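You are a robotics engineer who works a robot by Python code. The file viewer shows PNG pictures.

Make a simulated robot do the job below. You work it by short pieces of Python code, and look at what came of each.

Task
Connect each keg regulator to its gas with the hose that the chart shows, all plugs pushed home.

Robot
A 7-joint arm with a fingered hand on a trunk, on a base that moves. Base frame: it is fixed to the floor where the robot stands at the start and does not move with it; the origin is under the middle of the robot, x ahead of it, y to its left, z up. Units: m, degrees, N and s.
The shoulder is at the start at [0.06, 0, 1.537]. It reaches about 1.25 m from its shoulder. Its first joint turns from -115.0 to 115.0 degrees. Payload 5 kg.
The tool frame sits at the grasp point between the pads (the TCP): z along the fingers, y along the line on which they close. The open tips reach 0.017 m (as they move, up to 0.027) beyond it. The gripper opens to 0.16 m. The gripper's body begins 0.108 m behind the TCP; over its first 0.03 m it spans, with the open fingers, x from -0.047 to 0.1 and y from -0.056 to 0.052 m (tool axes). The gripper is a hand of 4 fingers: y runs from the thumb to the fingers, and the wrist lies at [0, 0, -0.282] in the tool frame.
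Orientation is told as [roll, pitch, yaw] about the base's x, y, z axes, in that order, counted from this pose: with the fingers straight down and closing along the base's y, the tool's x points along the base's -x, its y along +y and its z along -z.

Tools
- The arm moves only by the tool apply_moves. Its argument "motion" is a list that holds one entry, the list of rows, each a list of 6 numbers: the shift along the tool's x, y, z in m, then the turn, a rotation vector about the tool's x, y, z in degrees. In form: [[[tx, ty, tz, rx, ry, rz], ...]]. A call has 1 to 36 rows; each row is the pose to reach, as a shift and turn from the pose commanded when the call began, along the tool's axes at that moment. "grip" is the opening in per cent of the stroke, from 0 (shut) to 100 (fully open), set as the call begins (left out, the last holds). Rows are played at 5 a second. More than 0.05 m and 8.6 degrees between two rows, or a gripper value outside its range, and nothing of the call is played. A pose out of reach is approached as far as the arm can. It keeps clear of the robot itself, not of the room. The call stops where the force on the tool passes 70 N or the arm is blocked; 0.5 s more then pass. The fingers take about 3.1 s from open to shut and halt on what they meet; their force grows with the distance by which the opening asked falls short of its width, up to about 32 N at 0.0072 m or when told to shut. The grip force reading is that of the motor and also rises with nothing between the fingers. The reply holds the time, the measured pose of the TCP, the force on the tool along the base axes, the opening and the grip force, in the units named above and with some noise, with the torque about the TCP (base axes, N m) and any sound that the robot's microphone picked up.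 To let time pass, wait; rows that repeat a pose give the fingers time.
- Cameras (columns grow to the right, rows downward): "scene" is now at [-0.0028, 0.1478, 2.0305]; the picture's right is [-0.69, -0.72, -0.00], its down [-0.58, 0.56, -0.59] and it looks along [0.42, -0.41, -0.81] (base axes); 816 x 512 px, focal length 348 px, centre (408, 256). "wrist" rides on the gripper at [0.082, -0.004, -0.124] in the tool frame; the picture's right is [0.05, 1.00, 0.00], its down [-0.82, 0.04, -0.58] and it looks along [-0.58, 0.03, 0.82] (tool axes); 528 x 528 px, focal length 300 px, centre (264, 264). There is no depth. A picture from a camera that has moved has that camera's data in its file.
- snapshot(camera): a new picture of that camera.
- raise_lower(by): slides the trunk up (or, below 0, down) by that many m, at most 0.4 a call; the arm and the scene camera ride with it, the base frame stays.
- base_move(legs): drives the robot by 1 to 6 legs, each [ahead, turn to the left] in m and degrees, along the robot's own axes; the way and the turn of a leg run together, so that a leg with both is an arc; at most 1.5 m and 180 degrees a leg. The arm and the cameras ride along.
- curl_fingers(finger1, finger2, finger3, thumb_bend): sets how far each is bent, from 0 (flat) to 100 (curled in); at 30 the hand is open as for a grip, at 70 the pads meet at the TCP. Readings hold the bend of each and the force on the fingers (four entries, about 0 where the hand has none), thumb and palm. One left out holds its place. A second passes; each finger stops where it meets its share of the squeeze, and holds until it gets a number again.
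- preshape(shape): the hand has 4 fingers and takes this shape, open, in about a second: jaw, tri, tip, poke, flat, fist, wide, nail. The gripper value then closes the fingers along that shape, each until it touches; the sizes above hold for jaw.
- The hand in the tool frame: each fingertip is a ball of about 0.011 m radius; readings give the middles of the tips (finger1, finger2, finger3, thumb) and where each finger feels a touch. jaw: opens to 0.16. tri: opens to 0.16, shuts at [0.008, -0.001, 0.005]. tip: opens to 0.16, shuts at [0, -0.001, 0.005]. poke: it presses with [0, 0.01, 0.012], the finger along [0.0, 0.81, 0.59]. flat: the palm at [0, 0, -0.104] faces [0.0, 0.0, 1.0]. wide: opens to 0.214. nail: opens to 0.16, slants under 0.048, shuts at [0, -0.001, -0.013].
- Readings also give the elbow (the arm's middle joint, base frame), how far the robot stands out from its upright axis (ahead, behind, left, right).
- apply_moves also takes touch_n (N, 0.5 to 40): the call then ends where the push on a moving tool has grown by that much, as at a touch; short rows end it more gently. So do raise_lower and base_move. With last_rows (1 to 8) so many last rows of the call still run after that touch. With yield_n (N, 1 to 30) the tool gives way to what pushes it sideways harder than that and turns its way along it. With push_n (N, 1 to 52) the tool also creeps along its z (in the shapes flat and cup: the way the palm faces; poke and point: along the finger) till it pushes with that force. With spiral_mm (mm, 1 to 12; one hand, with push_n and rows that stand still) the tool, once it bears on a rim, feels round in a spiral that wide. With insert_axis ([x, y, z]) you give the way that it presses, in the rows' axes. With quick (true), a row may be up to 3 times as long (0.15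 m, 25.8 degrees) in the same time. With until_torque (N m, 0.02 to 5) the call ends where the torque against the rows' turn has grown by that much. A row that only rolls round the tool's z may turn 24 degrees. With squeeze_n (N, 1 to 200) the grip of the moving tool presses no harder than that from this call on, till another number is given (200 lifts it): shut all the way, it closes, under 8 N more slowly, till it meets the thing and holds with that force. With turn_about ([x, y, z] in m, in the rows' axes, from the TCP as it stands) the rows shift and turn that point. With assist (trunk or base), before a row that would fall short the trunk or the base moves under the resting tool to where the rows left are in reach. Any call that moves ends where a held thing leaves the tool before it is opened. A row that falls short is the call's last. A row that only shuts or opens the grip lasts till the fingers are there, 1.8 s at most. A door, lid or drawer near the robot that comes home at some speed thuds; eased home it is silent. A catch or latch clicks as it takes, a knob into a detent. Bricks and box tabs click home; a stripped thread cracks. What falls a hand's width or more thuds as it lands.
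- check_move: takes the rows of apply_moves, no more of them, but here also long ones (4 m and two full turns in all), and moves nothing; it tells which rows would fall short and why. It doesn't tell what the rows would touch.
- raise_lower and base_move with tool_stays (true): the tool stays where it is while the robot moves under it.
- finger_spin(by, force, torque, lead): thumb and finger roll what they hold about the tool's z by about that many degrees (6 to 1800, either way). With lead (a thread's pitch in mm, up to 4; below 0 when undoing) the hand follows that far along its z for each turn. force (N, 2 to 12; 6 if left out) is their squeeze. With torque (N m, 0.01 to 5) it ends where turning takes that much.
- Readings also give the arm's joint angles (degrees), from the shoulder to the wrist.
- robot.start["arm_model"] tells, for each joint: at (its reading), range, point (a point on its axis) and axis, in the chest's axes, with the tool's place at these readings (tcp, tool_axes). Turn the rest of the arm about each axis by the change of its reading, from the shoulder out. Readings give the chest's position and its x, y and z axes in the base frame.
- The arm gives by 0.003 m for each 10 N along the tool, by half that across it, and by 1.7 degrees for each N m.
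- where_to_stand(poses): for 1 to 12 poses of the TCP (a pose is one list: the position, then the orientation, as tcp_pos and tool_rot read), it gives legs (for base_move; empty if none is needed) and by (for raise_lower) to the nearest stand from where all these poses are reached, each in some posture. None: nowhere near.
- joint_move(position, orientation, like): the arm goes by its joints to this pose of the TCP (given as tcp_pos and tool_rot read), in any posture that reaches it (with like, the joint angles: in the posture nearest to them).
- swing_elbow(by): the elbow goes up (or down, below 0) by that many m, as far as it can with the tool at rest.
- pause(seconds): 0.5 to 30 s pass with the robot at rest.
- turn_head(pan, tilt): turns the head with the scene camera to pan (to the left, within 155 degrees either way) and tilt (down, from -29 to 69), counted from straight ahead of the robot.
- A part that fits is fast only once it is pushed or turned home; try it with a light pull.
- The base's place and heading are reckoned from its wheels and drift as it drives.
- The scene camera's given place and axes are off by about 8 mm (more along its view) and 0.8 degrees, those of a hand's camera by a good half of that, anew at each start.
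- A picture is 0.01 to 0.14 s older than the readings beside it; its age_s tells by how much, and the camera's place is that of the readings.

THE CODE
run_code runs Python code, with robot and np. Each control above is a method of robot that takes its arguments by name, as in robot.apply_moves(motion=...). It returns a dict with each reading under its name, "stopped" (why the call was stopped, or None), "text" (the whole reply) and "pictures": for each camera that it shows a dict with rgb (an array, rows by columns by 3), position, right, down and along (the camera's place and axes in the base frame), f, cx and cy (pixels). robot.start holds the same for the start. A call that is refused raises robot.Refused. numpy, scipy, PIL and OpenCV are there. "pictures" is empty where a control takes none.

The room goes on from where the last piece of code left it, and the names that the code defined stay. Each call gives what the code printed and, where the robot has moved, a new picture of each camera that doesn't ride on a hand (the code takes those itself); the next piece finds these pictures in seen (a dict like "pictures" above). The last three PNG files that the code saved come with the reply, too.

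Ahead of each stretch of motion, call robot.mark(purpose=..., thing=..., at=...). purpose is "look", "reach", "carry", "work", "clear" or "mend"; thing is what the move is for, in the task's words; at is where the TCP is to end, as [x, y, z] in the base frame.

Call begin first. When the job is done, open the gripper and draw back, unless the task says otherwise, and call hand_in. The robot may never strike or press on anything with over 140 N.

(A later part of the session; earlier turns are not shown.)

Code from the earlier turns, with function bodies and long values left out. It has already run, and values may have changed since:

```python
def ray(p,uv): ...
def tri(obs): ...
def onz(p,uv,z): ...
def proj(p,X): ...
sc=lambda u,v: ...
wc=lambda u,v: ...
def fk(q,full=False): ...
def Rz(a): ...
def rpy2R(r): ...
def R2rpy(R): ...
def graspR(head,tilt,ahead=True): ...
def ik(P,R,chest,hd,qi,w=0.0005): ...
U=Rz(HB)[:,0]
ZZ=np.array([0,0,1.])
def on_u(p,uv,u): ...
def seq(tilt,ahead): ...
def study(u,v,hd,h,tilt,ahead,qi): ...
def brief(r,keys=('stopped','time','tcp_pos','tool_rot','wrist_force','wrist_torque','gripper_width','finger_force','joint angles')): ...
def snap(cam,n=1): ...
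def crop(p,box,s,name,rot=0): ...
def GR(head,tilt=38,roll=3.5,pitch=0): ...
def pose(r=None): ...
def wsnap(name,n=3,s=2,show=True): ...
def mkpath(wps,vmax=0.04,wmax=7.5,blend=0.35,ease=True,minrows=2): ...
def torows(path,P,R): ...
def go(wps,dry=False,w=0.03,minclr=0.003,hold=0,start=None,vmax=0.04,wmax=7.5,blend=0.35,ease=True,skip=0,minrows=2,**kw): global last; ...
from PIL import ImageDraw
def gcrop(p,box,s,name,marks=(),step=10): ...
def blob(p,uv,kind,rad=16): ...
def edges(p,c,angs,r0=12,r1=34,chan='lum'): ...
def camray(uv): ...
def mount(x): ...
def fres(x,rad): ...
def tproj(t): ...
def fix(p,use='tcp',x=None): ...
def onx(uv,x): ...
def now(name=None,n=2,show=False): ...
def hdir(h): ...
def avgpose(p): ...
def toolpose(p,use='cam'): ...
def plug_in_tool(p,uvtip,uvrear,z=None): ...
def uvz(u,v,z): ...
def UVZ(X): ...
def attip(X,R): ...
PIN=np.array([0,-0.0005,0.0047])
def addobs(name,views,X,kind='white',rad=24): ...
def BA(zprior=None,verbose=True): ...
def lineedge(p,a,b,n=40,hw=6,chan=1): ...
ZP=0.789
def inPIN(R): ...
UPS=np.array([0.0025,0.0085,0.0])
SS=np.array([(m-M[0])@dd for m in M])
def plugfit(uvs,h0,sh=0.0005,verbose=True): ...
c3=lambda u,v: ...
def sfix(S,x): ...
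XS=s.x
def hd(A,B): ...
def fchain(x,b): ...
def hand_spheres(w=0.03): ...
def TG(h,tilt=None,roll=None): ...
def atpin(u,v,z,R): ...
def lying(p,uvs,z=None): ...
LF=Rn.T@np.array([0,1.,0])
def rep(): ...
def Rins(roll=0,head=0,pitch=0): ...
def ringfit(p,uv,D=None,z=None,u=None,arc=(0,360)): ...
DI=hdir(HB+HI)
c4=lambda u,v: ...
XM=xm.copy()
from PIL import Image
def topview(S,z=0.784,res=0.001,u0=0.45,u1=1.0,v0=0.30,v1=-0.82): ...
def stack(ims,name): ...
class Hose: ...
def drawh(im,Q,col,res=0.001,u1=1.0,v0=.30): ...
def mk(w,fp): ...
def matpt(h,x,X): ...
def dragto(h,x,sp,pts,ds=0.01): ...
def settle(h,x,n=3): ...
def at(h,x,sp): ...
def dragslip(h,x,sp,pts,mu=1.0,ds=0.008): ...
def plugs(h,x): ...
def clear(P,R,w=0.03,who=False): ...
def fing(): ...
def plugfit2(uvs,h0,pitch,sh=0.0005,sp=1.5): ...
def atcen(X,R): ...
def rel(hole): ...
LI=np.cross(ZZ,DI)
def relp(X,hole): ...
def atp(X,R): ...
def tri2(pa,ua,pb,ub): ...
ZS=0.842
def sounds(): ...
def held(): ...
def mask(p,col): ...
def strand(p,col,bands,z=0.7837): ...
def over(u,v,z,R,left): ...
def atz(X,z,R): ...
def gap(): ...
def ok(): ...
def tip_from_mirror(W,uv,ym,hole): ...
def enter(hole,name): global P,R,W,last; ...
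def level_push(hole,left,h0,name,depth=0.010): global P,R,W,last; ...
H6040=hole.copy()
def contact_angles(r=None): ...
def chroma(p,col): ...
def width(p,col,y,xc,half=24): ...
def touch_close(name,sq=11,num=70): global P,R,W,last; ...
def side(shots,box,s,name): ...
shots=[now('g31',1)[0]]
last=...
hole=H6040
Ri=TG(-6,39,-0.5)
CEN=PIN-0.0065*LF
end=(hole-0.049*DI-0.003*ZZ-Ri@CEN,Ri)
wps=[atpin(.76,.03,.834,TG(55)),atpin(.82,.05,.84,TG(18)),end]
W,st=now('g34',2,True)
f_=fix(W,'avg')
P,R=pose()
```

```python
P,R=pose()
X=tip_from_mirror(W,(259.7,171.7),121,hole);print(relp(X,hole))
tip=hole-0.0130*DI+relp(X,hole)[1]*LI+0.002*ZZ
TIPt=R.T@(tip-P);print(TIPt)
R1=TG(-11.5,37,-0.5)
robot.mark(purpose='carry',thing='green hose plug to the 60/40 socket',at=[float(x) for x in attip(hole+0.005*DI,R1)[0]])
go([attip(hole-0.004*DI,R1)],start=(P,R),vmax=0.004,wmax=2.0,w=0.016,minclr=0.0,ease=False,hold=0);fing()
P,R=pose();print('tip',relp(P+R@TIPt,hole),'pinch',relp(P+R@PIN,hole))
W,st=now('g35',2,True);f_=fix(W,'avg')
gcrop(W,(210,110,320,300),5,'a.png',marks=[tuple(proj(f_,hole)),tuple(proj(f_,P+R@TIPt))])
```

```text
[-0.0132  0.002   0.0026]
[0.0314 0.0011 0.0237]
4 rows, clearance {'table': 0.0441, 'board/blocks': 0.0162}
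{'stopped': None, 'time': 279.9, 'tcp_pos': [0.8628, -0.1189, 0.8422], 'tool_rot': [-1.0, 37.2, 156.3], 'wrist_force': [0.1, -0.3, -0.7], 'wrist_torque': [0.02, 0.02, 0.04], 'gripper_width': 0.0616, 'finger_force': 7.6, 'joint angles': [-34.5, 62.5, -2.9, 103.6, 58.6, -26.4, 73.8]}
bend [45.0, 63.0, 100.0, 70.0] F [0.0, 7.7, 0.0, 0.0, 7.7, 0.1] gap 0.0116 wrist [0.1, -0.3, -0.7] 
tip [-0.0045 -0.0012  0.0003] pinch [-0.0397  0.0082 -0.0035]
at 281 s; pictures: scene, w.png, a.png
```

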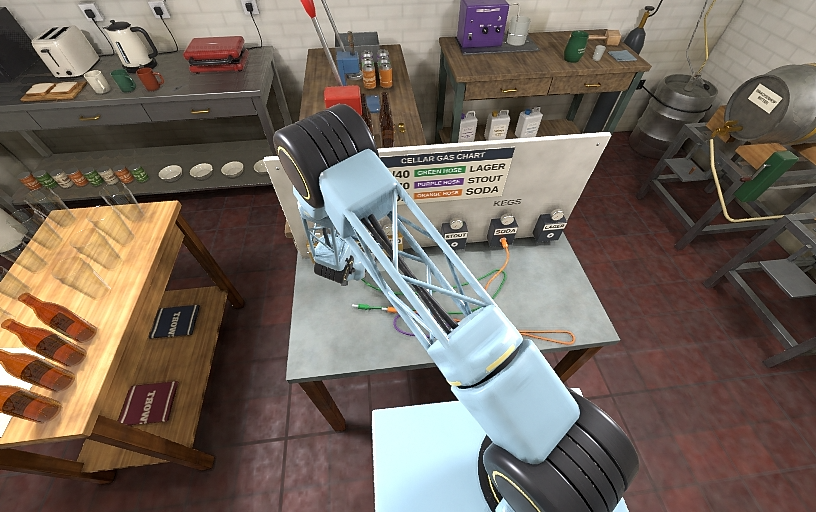

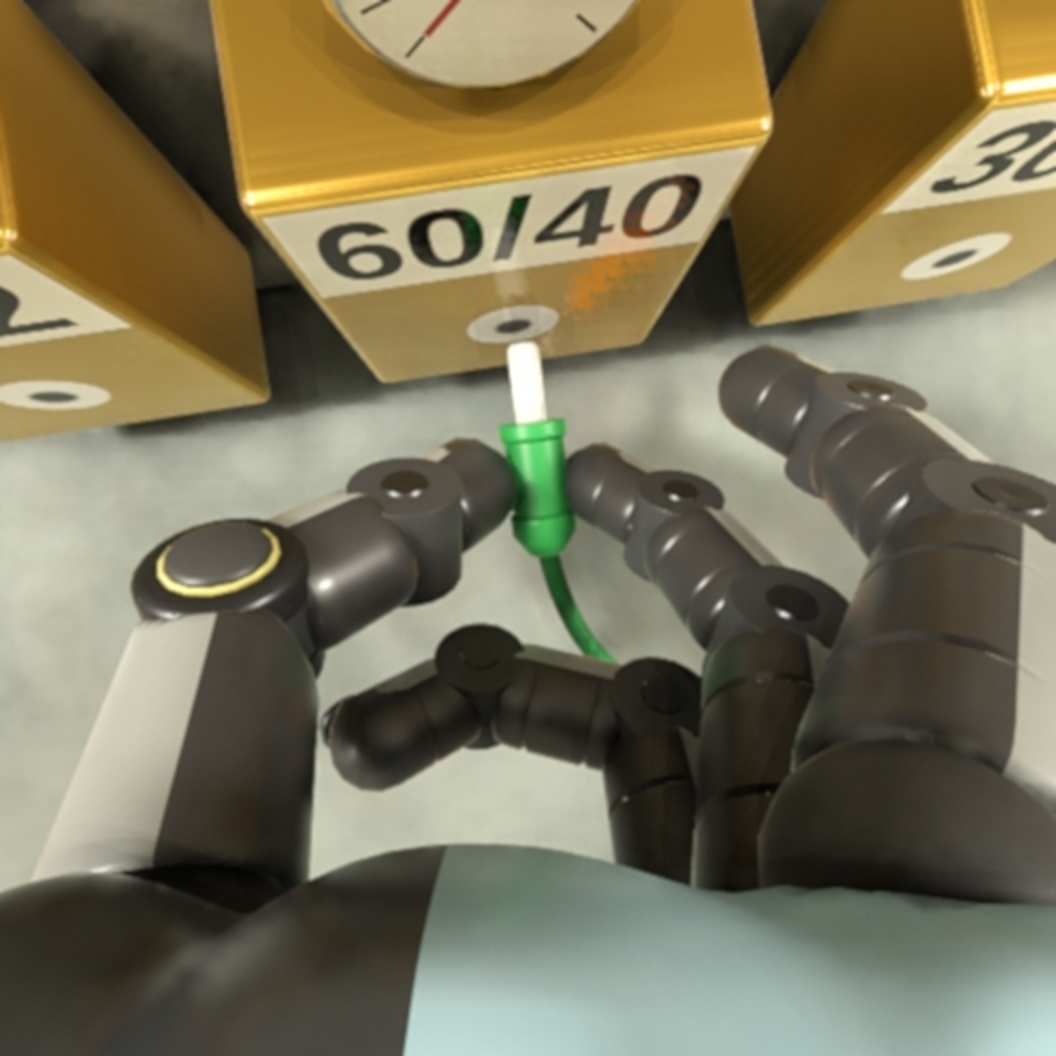

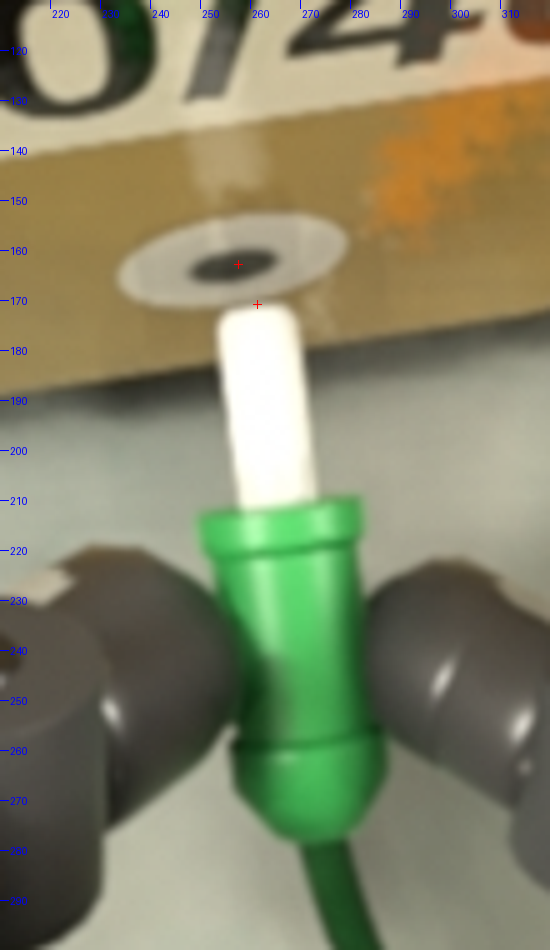

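```python
h2=onz(f_,(256.6,163.2),ZS);print(relp(h2,hole))
for ym in (146,147.5,149):
    X=tip_from_mirror(W,(261.2,171.2),ym,h2);print(ym,relp(X,h2))
im=W['rgb'].astype(float)
import PIL.ImageOps
c=Image.fromarray(W['rgb']).crop((235,125,290,185)).resize((880,960),Image.BICUBIC)
a=np.asarray(c).astype(float);a=np.clip((a-100)*2.2,0,255).astype(np.uint8);Image.fromarray(a).save('a.png')
```

```text
[-0.0001  0.0006  0.    ]
146 [-0.0063 -0.0013  0.0056]
147.5 [-0.006  -0.0013  0.0046]
149 [-0.0057 -0.0014  0.0036]
at 281 s; pictures: a.png
```

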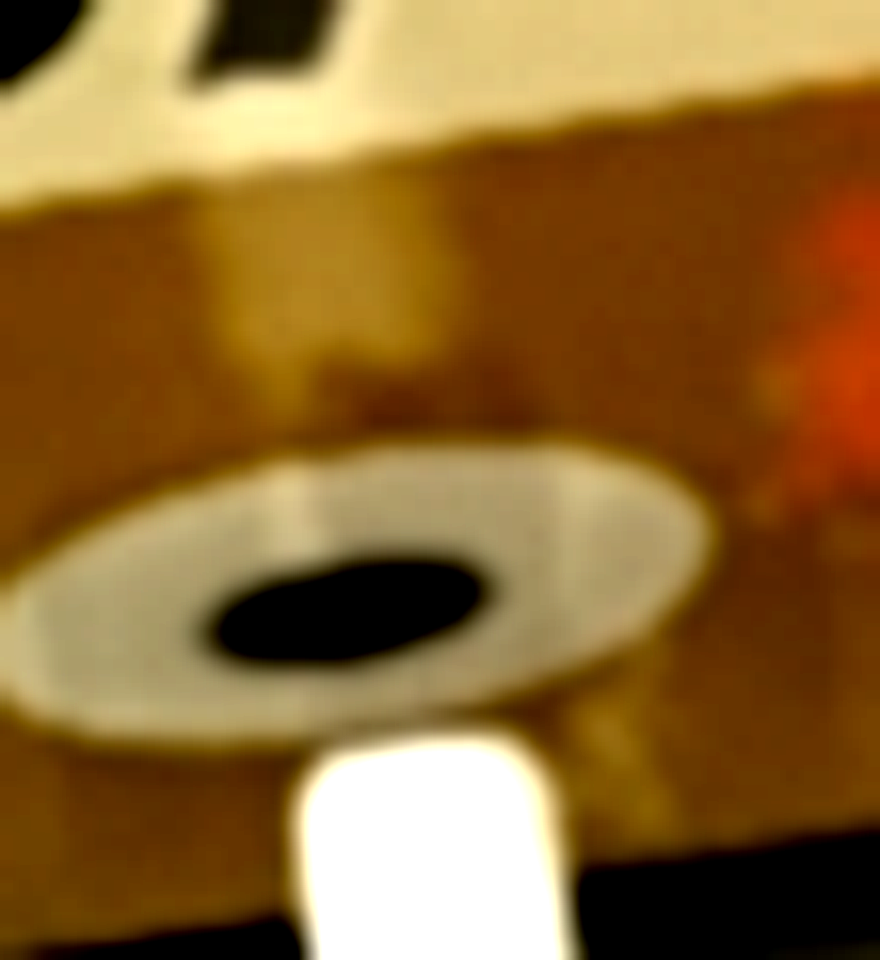

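```python
hole=h2;P,R=pose()
tip=hole-0.0054*DI-0.0013*LI+0.001*ZZ
TIPt=R.T@(tip-P);print(TIPt)
def slide_in(hole,name,depth=0.005,tn=2.2):
    global last,P,R,W
    P,R=pose();e=relp(P+R@TIPt,hole)
    cor=-e[1]*LI-e[2]*ZZ;n=int(np.ceil((depth-e[0])/0.0013))
    path=[(P+cor+(depth-e[0])*k/n*DI,R) for k in range(1,n+1)]
    last=robot.apply_moves(motion=[torows(path,P,R)],touch_n=tn);print(last['stopped']);fing()
    P,R=pose();print('tip',relp(P+R@TIPt,hole),'pinch',relp(P+R@PIN,hole))
    W,_=now(name,1);gcrop(W,(210,120,320,300),5,'b.png')
slide_in(hole,'g36')
```

```text
[0.0309 0.0008 0.0224]
stopped in row 8: the force on the tool changed by as much as was asked; the commanded pose now lies on the row's line, as far along as the tool got
bend [45.0, 62.0, 100.0, 70.0] F [0.1, 8.3, 0.0, 0.0, 7.9, 0.1] gap 0.0128 wrist [-0.4, -0.2, -0.6] 
tip [ 0.0043 -0.0004 -0.0005] pinch [-0.0299  0.0085 -0.005 ]
at 286 s; pictures: scene, b.png
```

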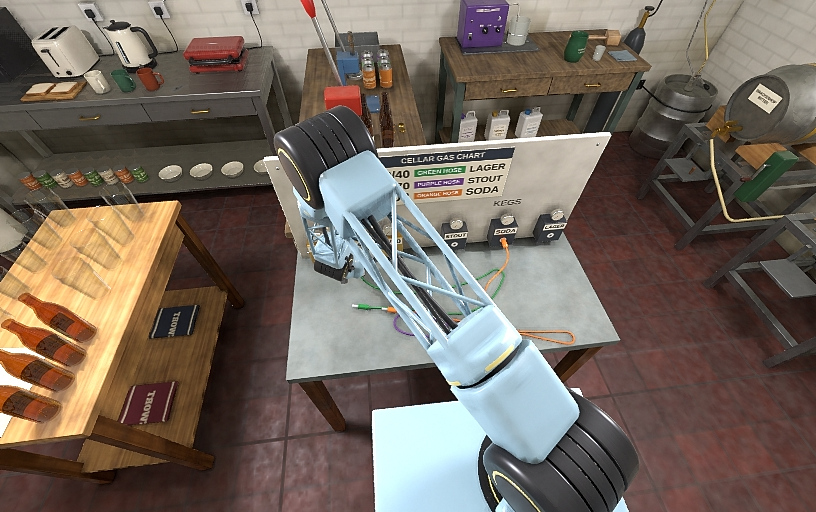

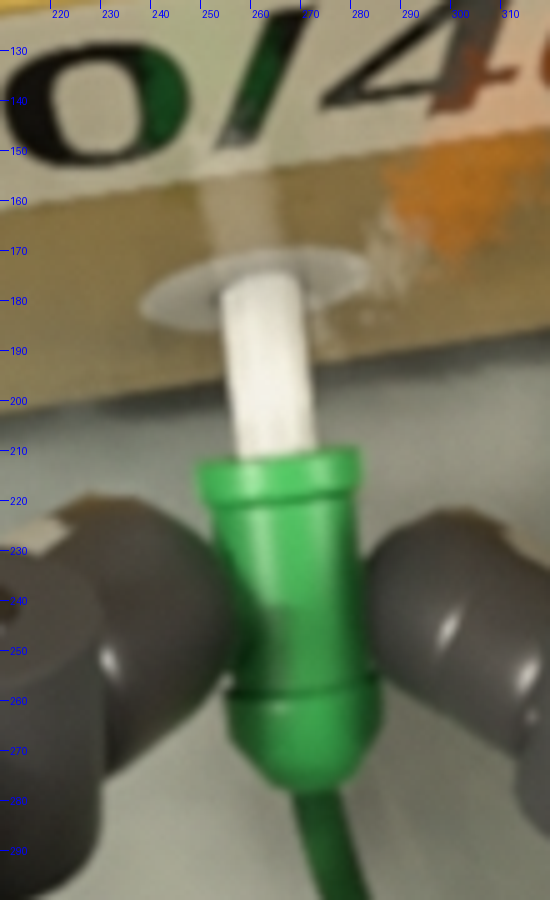

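```python
P,R=pose()
tip0=P+R@TIPt;e=relp(tip0,hole);print(e)
tipc=hole+e[0]*DI+0.0003*LI
robot.mark(purpose='work',thing='green hose plug into the 60/40 socket',at=[float(x) for x in attip(tipc+0.009*DI,TG(-11,27,-0.5))[0]])
path=[attip(tipc+d*DI,TG(-11.3,t,-0.5)) for d,t in ((0.0005,33.5),(0.001,30),(0.002,27),(0.004,26.5),(0.006,26.5),(0.008,26.5),(0.0095,26.5))]
print([ (clear(p_,r_,0.016)) for p_,r_ in (path[2],path[-1])], relp(path[-1][0]+path[-1][1]@PIN,hole))
print(robot.check_move(motion=[torows(path,P,R)])['text'])
```

```text
[ 0.0043 -0.0004 -0.0005]
[{'table': 0.049462984408008684, 'board/blocks': 0.00584397089901972}, {'table': 0.04976846585738216, 'board/blocks': 0.00202006044724023}] [-0.0207  0.0091  0.0021]
every row is in reach
fingertips at the last pose, as now bent (base frame): [[0.886, -0.188, 0.857], [0.877, -0.145, 0.84], [0.845, -0.078, 0.884], [0.888, -0.111, 0.847]]
at 287 s; pictures: scene
```

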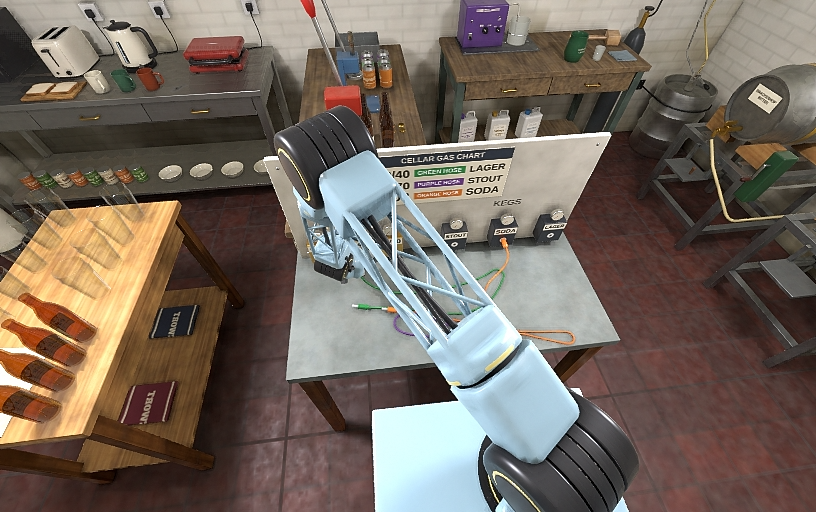

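```python
print(clear(*path[-1],0.016,True));print(clear(*path[2],0.016,True))
for t in (26.5,29,32):
    for h in (-11.3,-8,-5):
        print(t,h,clear(*attip(tipc+0.0095*DI,TG(h,t,-0.5)),0.016,True))
```

```text
nearest (array([0.03  , 0.0585, 0.0109]), 0.012) [ 0.9082 -0.0034  0.8515]
{'table': 0.04976846585738216, 'board/blocks': 0.00202006044724023}
nearest (array([0.03  , 0.0585, 0.0109]), 0.012) [ 0.9007 -0.0035  0.8514]
{'table': 0.049462984408008684, 'board/blocks': 0.00584397089901972}
nearest (array([0.03  , 0.0585, 0.0109]), 0.012) [ 0.9082 -0.0034  0.8515]
26.5 -11.3 {'table': 0.04976846585738216, 'board/blocks': 0.00202006044724023}
nearest (array([0.03  , 0.0585, 0.0109]), 0.012) [ 0.9115 -0.0043  0.8515]
26.5 -8 {'table': 0.04976846585738216, 'board/blocks': 0.00234048896960822}
nearest (array([0.03  , 0.0585, 0.0109]), 0.012) [ 0.9144 -0.005   0.8515]
26.5 -5 {'table': 0.04976846585738216, 'board/blocks': 0.0029694320153420654}
nearest (array([0.03  , 0.0585, 0.0109]), 0.012) [ 0.9078 -0.0033  0.8512]
29 -11.3 {'table': 0.04824081797357806, 'board/blocks': 0.0020655981586089577}
nearest (array([0.03  , 0.0585, 0.0109]), 0.012) [ 0.911  -0.0043  0.8512]
29 -8 {'table': 0.04824081797357806, 'board/blocks': 0.0023098438150527083}
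nearest (array([0.03  , 0.0585, 0.0109]), 0.012) [ 0.914  -0.0049  0.8512]
29 -5 {'table': 0.04824081797357806, 'board/blocks': 0.002929731496981617}
nearest (array([0.03  , 0.0585, 0.0109]), 0.012) [ 0.9073 -0.0032  0.8508]
32 -11.3 {'table': 0.046409405548549124, 'board/blocks': 0.0021343779765631964}
nearest (array([0.03  , 0.0585, 0.0109]), 0.012) [ 0.9106 -0.0042  0.8508]
32 -8 {'table': 0.046409405548549124, 'board/blocks': 0.002290000303010629}
nearest (array([0.03  , 0.0585, 0.0109]), 0.012) [ 0.9135 -0.0049  0.8508]
32 -5 {'table': 0.046409405548549124, 'board/blocks': 0.0028832898505229583}
at 287 s; pictures: none, as the robot has not moved
```

```python
last=robot.apply_moves(motion=[torows(path,P,R)],touch_n=9);print(last['stopped'],sounds());fing()
P,R=pose();print('tip',relp(P+R@TIPt,hole),'pinch',relp(P+R@PIN,hole))
W,_=now('g37',2,True);gcrop(W,(200,130,320,310),5,'b.png')
```

```text
stopped in row 7: the force on the tool changed by as much as was asked; the commanded pose now lies on the row's line, as far along as the tool got []
bend [45.0, 62.0, 100.0, 70.0] F [0.0, 8.2, 0.0, 0.0, 6.8, 0.1] gap 0.0139 wrist [-0.2, -1.5, -0.1] 
tip [ 0.0109  0.0004 -0.0001] pinch [-0.0235  0.0094  0.0021]
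at 292 s; pictures: scene, w.png, b.png
```

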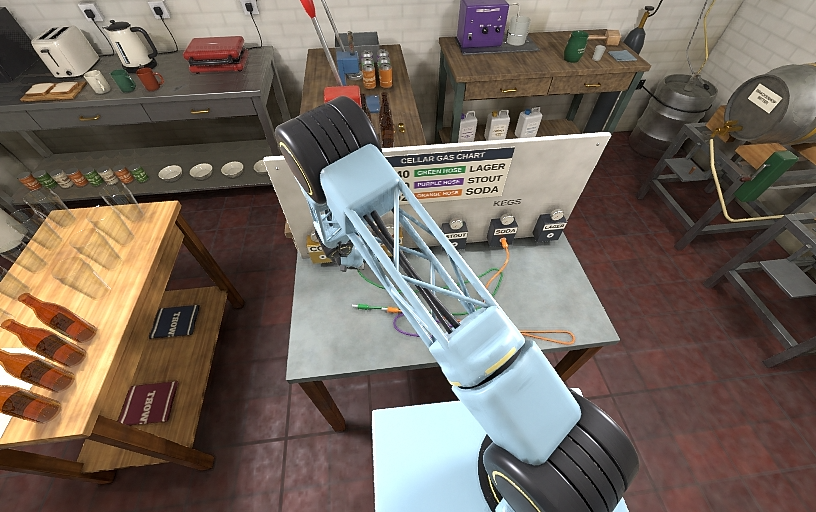

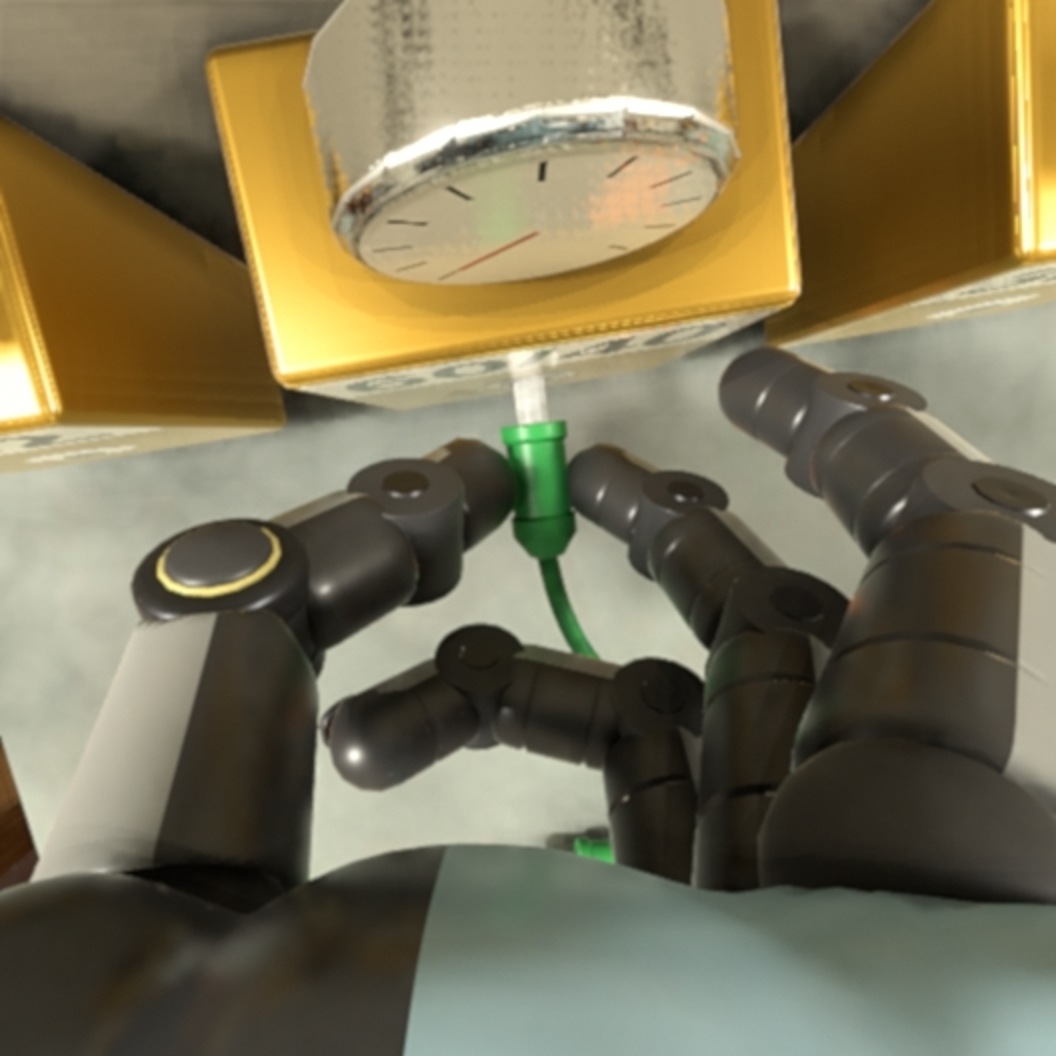

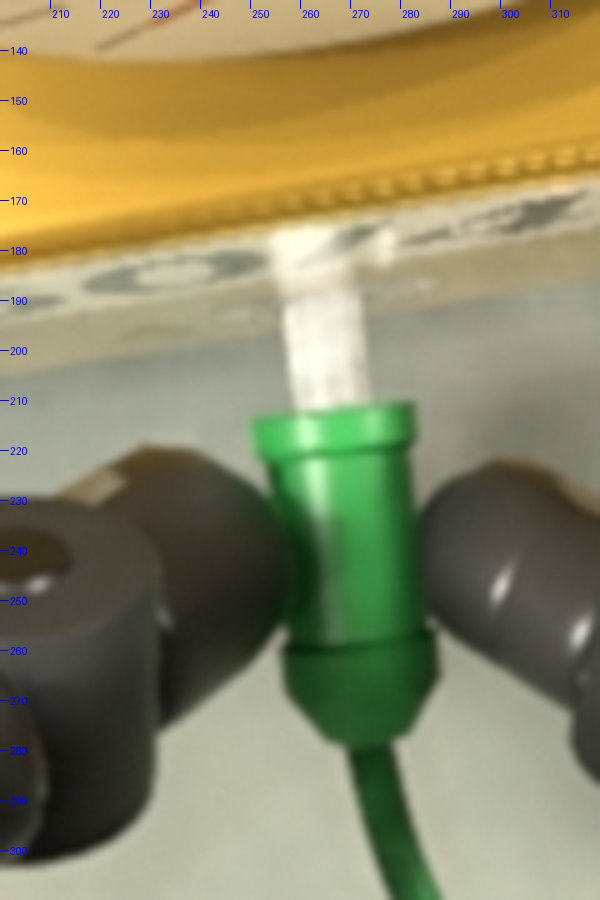

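```python
def behind(hole,depth,name,Rb,f2=63.5,th=63.5):
    global last,P,R,W
    robot.mark(purpose='reach',thing='rear end of the plug, to push it home',at=[float(x) for x in atp(hole+(depth-0.066)*DI,Rb)[0]])
    last=robot.curl_fingers(finger2=f2,thumb_bend=th);fing()
    P,R=pose()
    go([atp(hole+(depth-0.055-0.011)*DI,Rb)],start=(P,R),vmax=0.01,wmax=4,w=0.028,minclr=0.0,squeeze_n=32);fing()
    P,R=pose();print('pinch',relp(P+R@PIN,hole))
    W,_=now(name,1);gcrop(W,(200,110,320,300),5,'a.png')
behind(hole,0.0087,'g38',TG(0,34,-0.5),60,65.5)
```

```text
bend [45.0, 60.0, 100.0, 65.0] F [0.0, 0.1, 0.0, 0.1, 0.1, 0.1] gap 0.0307 wrist [-0.6, -0.1, 1.1] 
6 rows, clearance {'table': 0.0477, 'board/blocks': 0.005}
{'stopped': None, 'time': 295.2, 'tcp_pos': [0.8438, -0.1241, 0.8455], 'tool_rot': [-0.4, 34.0, 168.0], 'wrist_force': [0.1, -0.8, 0.5], 'wrist_torque': [0.01, -0.01, 0.0], 'gripper_width': 0.0725, 'finger_force': 0.0, 'joint angles': [-27.0, 60.0, 2.6, 108.6, 41.8, -25.8, 73.9]}
bend [45.0, 60.0, 100.0, 65.0] F [0.0, 0.0, 0.1, 0.0, 0.1, 0.0] gap 0.0302 wrist [0.1, -0.8, 0.5] 
pinch [-0.0576 -0.0005 -0.0004]
at 295 s; pictures: scene, a.png
```

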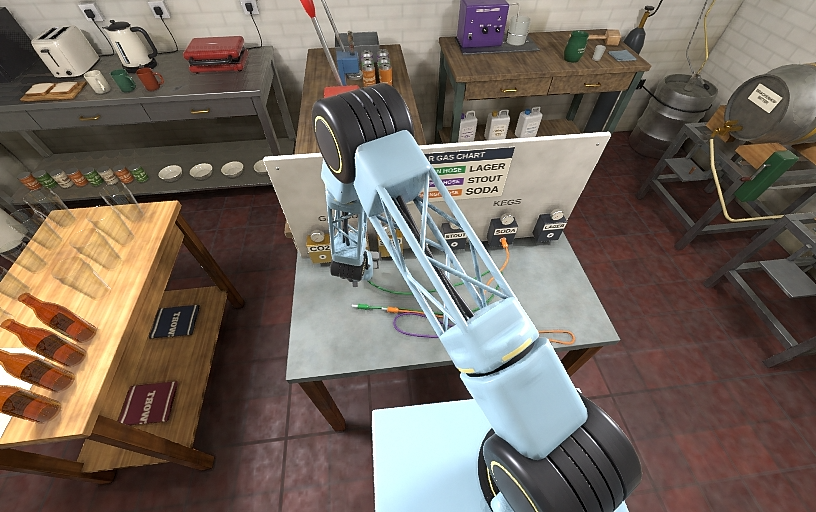

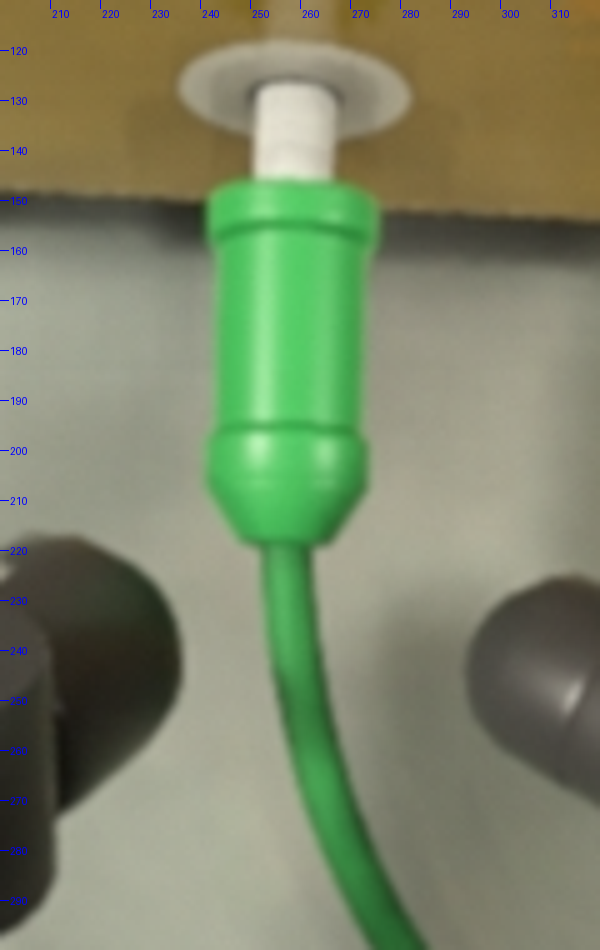

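```python
def push_home(hole,name,lat=0.0,end=-0.0375,tn=28):
    global last,P,R,W
    last=robot.curl_fingers(finger2=70,thumb_bend=70);fing()
    P,R=pose();e=relp(P+R@PIN,hole);print('pinch',e)
    robot.mark(purpose='work',thing='push the plug home',at=[float(x) for x in P+(end-e[0])*DI])
    cor=(lat-e[1])*LI-e[2]*ZZ;n=int(np.ceil((end-e[0])/0.002))
    path=[(P+cor+(end-e[0])*k/n*DI,R) for k in range(1,n+1)]
    last=robot.apply_moves(motion=[torows(path,P,R)],touch_n=tn);print(last['stopped'],sounds());fing()
    P,R=pose();print('pinch',relp(P+R@PIN,hole))
    W,_=now(name,1);gcrop(W,(200,120,320,300),5,'a.png')
push_home(hole,'g39',lat=-0.001)
```

```text
bend [45.0, 68.0, 100.0, 70.0] F [0.0, 0.1, 0.1, 0.0, 0.0, 0.1] gap 0.0054 wrist [-0.6, -0.5, 0.3] 
pinch [-0.0576 -0.0004 -0.0005]
None []
bend [45.0, 69.0, 100.0, 69.0] F [0.0, 5.0, 0.1, 0.0, 2.9, 0.0] gap 0.0046 wrist [-14.2, 1.3, 1.3] 
pinch [-0.0453  0.001   0.0002]
at 299 s; pictures: scene, a.png
```

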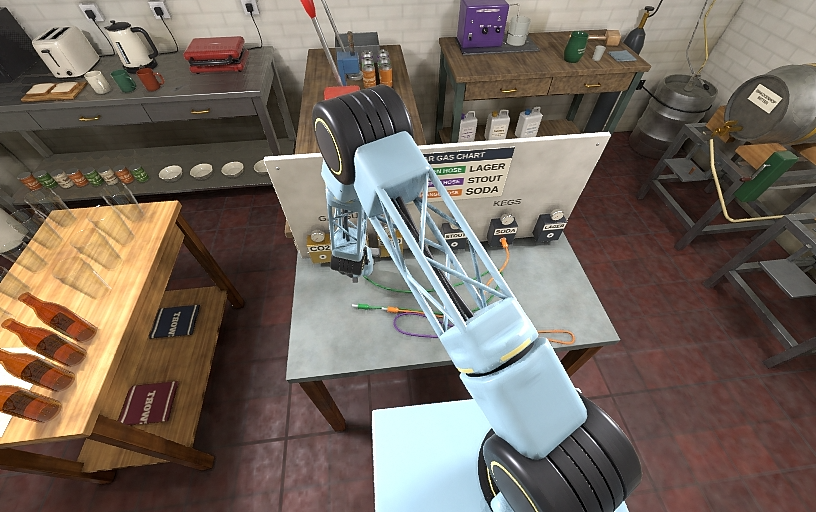

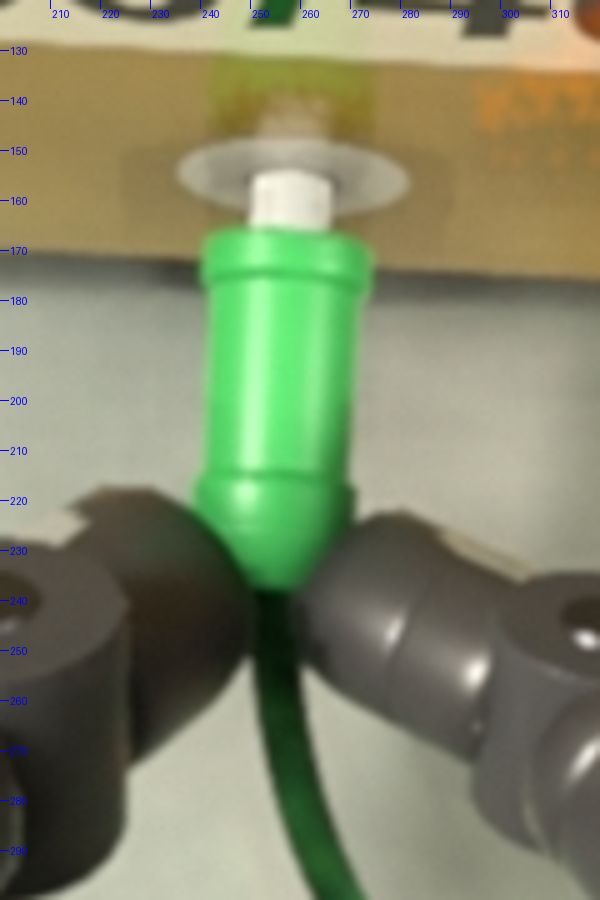

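```python
def push_more(hole,name,L=0.014,tn=14,lat=0.0,up=0.0):
    global last,P,R,W
    P,R=pose();n=int(np.ceil(L/0.002))
    path=[(P+(L*DI+lat*LI+up*ZZ)*k/n,R) for k in range(1,n+1)]
    last=robot.apply_moves(motion=[torows(path,P,R)],touch_n=tn);print(last['stopped'],sounds());fing()
    P,R=pose();print('pinch',relp(P+R@PIN,hole))
    W,_=now(name,1);gcrop(W,(200,120,320,300),5,'a.png')
push_more(hole,'g40',0.014,14,lat=-0.0015)
```

```text
stopped in row 7: the force on the tool changed by as much as was asked; the commanded pose now lies on the row's line, as far along as the tool got ['heard: snap']
bend [45.0, 68.0, 100.0, 70.0] F [0.0, 3.0, 0.0, 0.0, 2.3, 0.0] gap 0.0053 wrist [-1.8, 0.3, 2.6] 
pinch [-0.039  -0.001   0.0022]
at 301 s; pictures: scene, a.png
```

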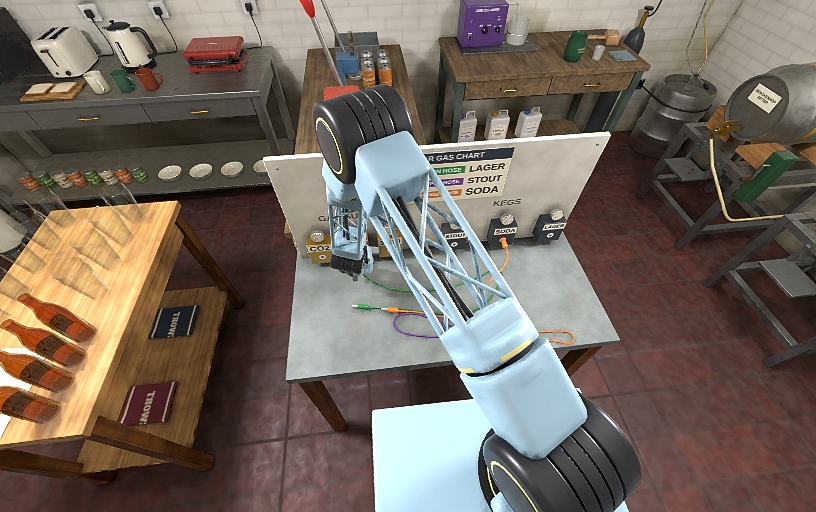

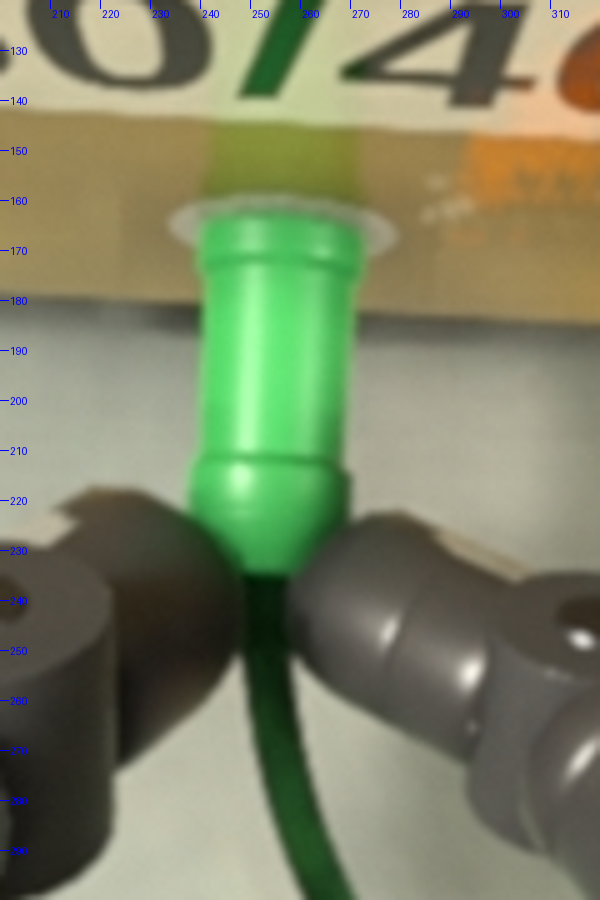

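```python
def pull_test(hole,name,Rb,d=0.0232):
    global last,P,R,W
    robot.mark(purpose='work',thing='light pull to check the plug',at=[float(x) for x in atp(hole-d*DI,Rb)[0]])
    last=robot.curl_fingers(finger2=64.5,thumb_bend=64.5);fing()
    P,R=pose()
    go([atp(hole-d*DI,Rb)],start=(P,R),vmax=0.008,wmax=3,w=0.025,minclr=0.0,ease=False)
    last=robot.curl_fingers(finger2=68.5,thumb_bend=68.5);fing()
    P,R=pose();print('pinch',relp(P+R@PIN,hole))
    last=robot.apply_moves(motion=[torows([(P-k*0.0015*DI,R) for k in range(1,5)],P,R)],touch_n=6);print(last['stopped'],sounds());fing()
    P,R=pose();print('pinch',relp(P+R@PIN,hole))
    W,_=now(name,1);gcrop(W,(200,140,320,300),5,'a.png')
print(clear(*atp(hole-0.0232*DI,TG(-5,35,-0.5)),0.025,True))
pull_test(hole,'g41',TG(-5,35,-0.5))
```

```text
nearest (array([ 0.03  ,  0.0618, -0.0014]), 0.013) [ 0.904  -0.0129  0.8637]
{'table': 0.04772570603850303, 'board/blocks': 0.005832677437166029}
bend [45.0, 64.0, 100.0, 64.0] F [0.1, 0.1, 0.1, 0.0, 0.0, 0.1] gap 0.0265 wrist [-0.3, 0.4, 0.0] 
3 rows, clearance {'table': 0.0477, 'board/blocks': 0.0058}
{'stopped': None, 'time': 302.7, 'tcp_pos': [0.8783, -0.131, 0.8447], 'tool_rot': [-0.9, 34.6, 162.5], 'wrist_force': [0.6, 0.4, 0.0], 'wrist_torque': [-0.01, -0.01, -0.03], 'gripper_width': 0.0751, 'finger_force': 0.1, 'joint angles': [-29.8, 61.6, -1.3, 102.9, 51.2, -22.3, 71.3]}
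bend [45.0, 66.0, 100.0, 69.0] F [0.0, 10.4, 0.0, 0.0, 13.8, 0.0] gap 0.0128 wrist [1.0, 2.3, -0.4] 
pinch [-0.0219  0.0015 -0.0007]
stopped in row 3: the force on the tool changed by as much as was asked; the commanded pose now lies on the row's line, as far along as the tool got []
bend [45.0, 66.0, 100.0, 67.0] F [0.0, 10.9, 0.0, 0.0, 12.6, 0.0] gap 0.0123 wrist [3.0, 0.4, 0.3] 
pinch [-0.0217  0.001  -0.0009]
at 305 s; pictures: scene, a.png
```

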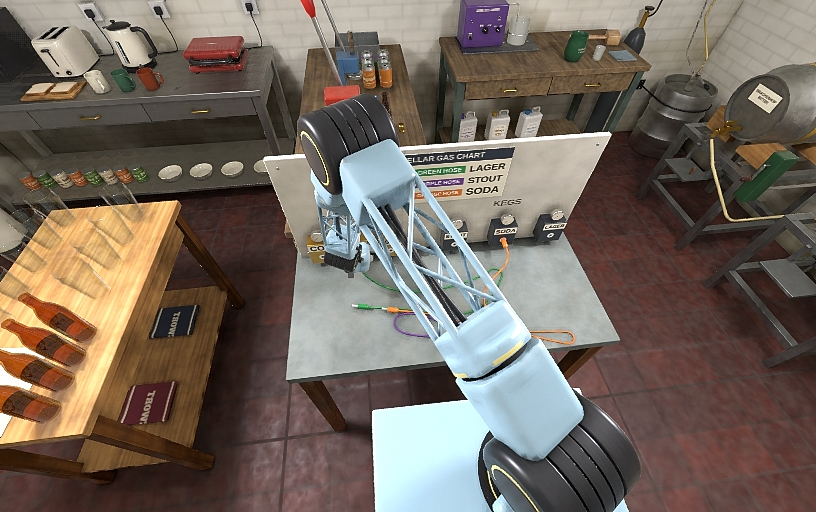

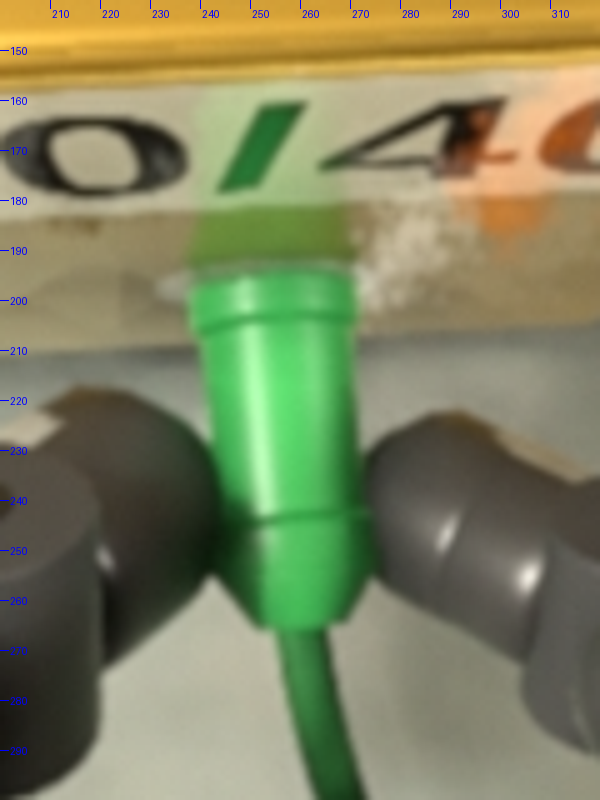

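```python
S=snap('scene',4)
gcrop(S,(335,270,455,350),9,'a.png')
topview(S).save('t.png')
W,_=now('g42',2,True)
print(SS,UPS)
```

```text
[ 0.     -0.0259 -0.0565] [0.0025 0.0085 0.    ]
at 305 s; pictures: a.png, t.png, w.png
```

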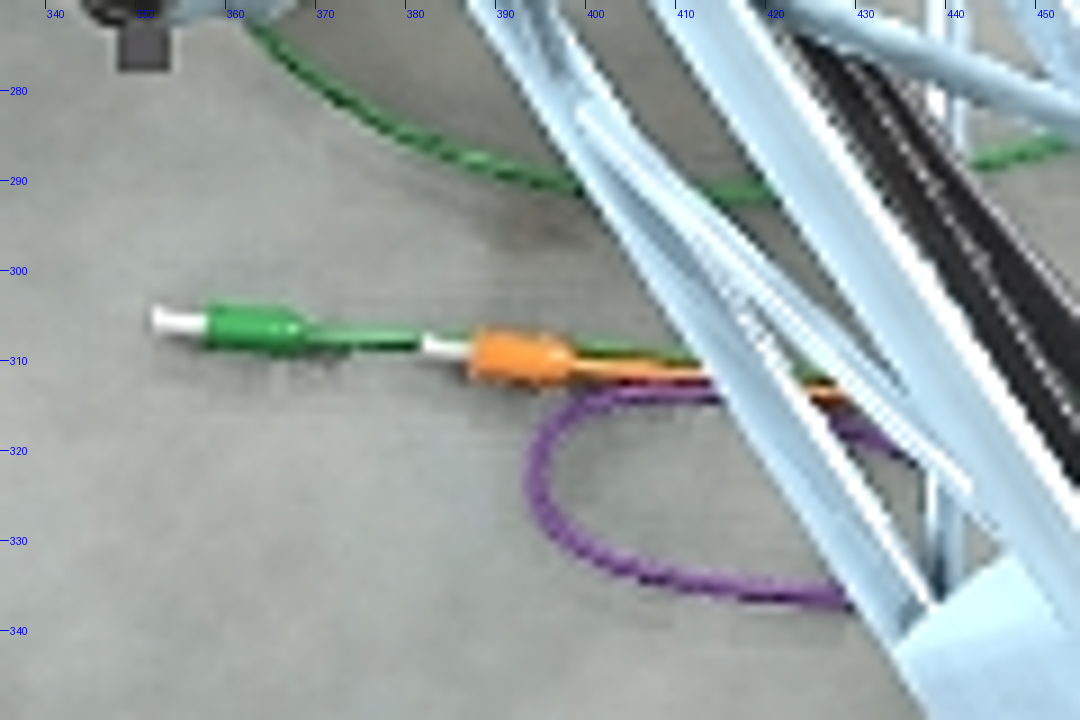

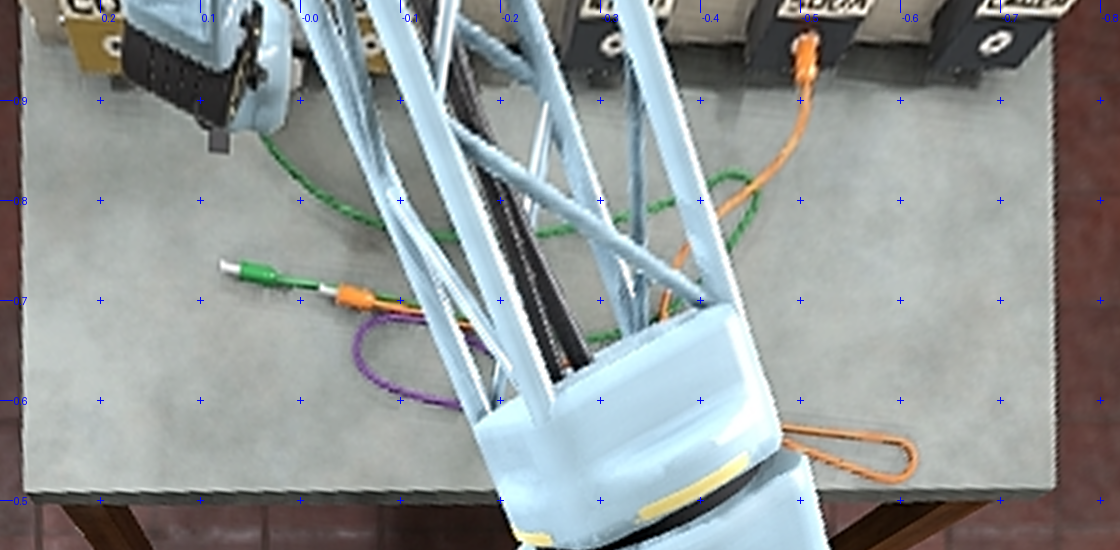

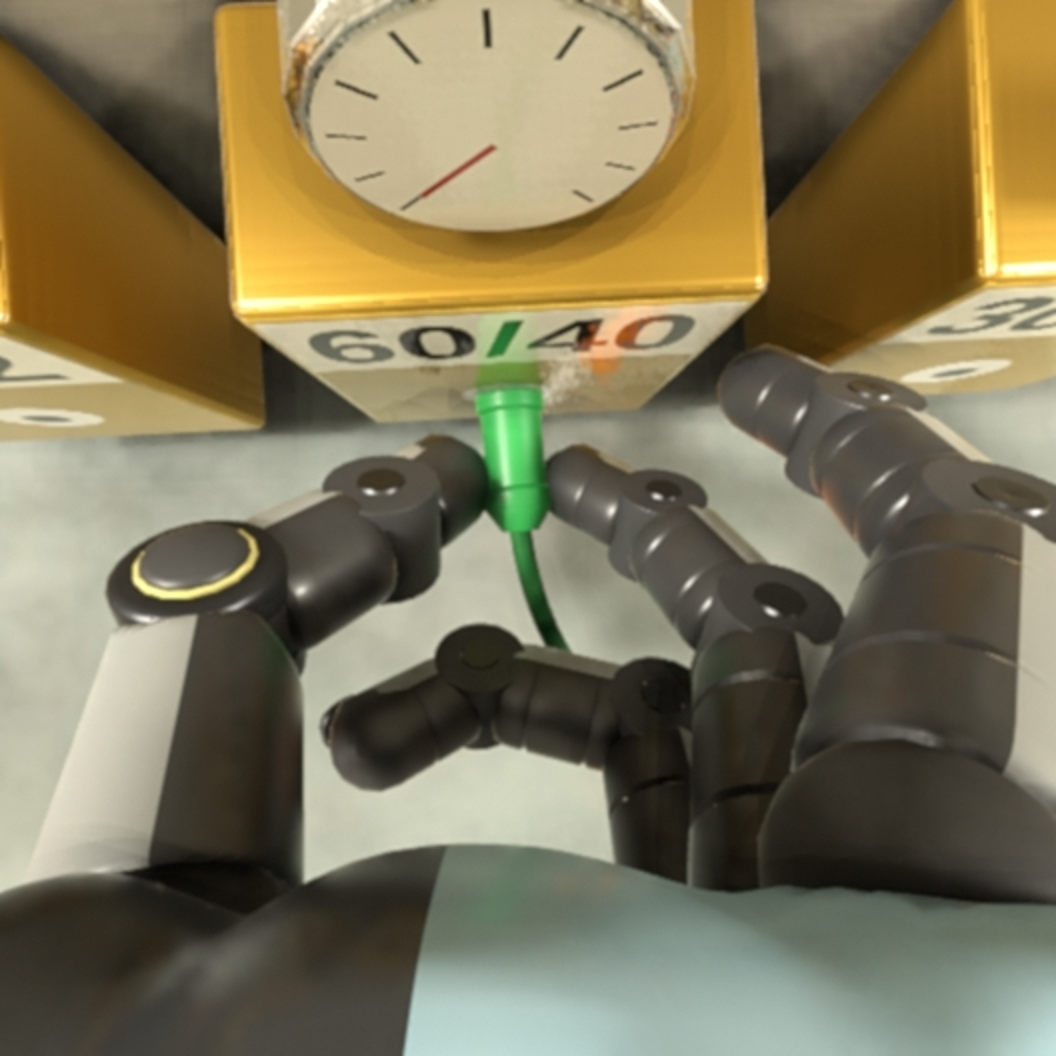

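```python
fs=sfix(S,XS)
gT=onz(fs,(351.8,305.3),ZP);gR=onz(fs,(369.5,307.0),ZP);oT=onz(fs,(381.8,308.3),ZP);oR=onz(fs,(398.7,310),ZP)
for X in (gT,gR,oT,oR):print(UVZ(X))
print(hd(gT,gR),hd(oT,oR))
def campose(P_,R_):
    C,Rc=mount(XM);Rw=R_@Rc
    return dict(position=P_+R_@C,right=Rw[:,0],down=Rw[:,1],along=Rw[:,2],f=300,cx=264,cy=264)
im=Image.fromarray(W['rgb']).resize((1056,1056));d=ImageDraw.Draw(im)
for i,(u,v,z,h) in enumerate([(0.735,-0.06,0.865,55),(0.71,-0.07,0.86,70),(0.72,-0.03,0.86,45),(0.71,-0.04,0.85,60)]):
    c=campose(*atpin(u,v,z,TG(h,40,-1)))
    col=[(255,0,0),(0,0,255),(255,0,255),(0,0,0)][i]
    for a,b in ((gT,gR),(oT,oR)):
        d.line([tuple(2*np.array(proj(c,a))),tuple(2*np.array(proj(c,b)))],fill=col,width=6)
im.save('w.png')
```

```text
[0.7333 0.08   0.789 ]
[0.7199 0.0215 0.789 ]
[ 0.7102 -0.0188  0.789 ]
[ 0.6973 -0.074   0.789 ]
77.1 76.8
at 305 s; pictures: w.png
```

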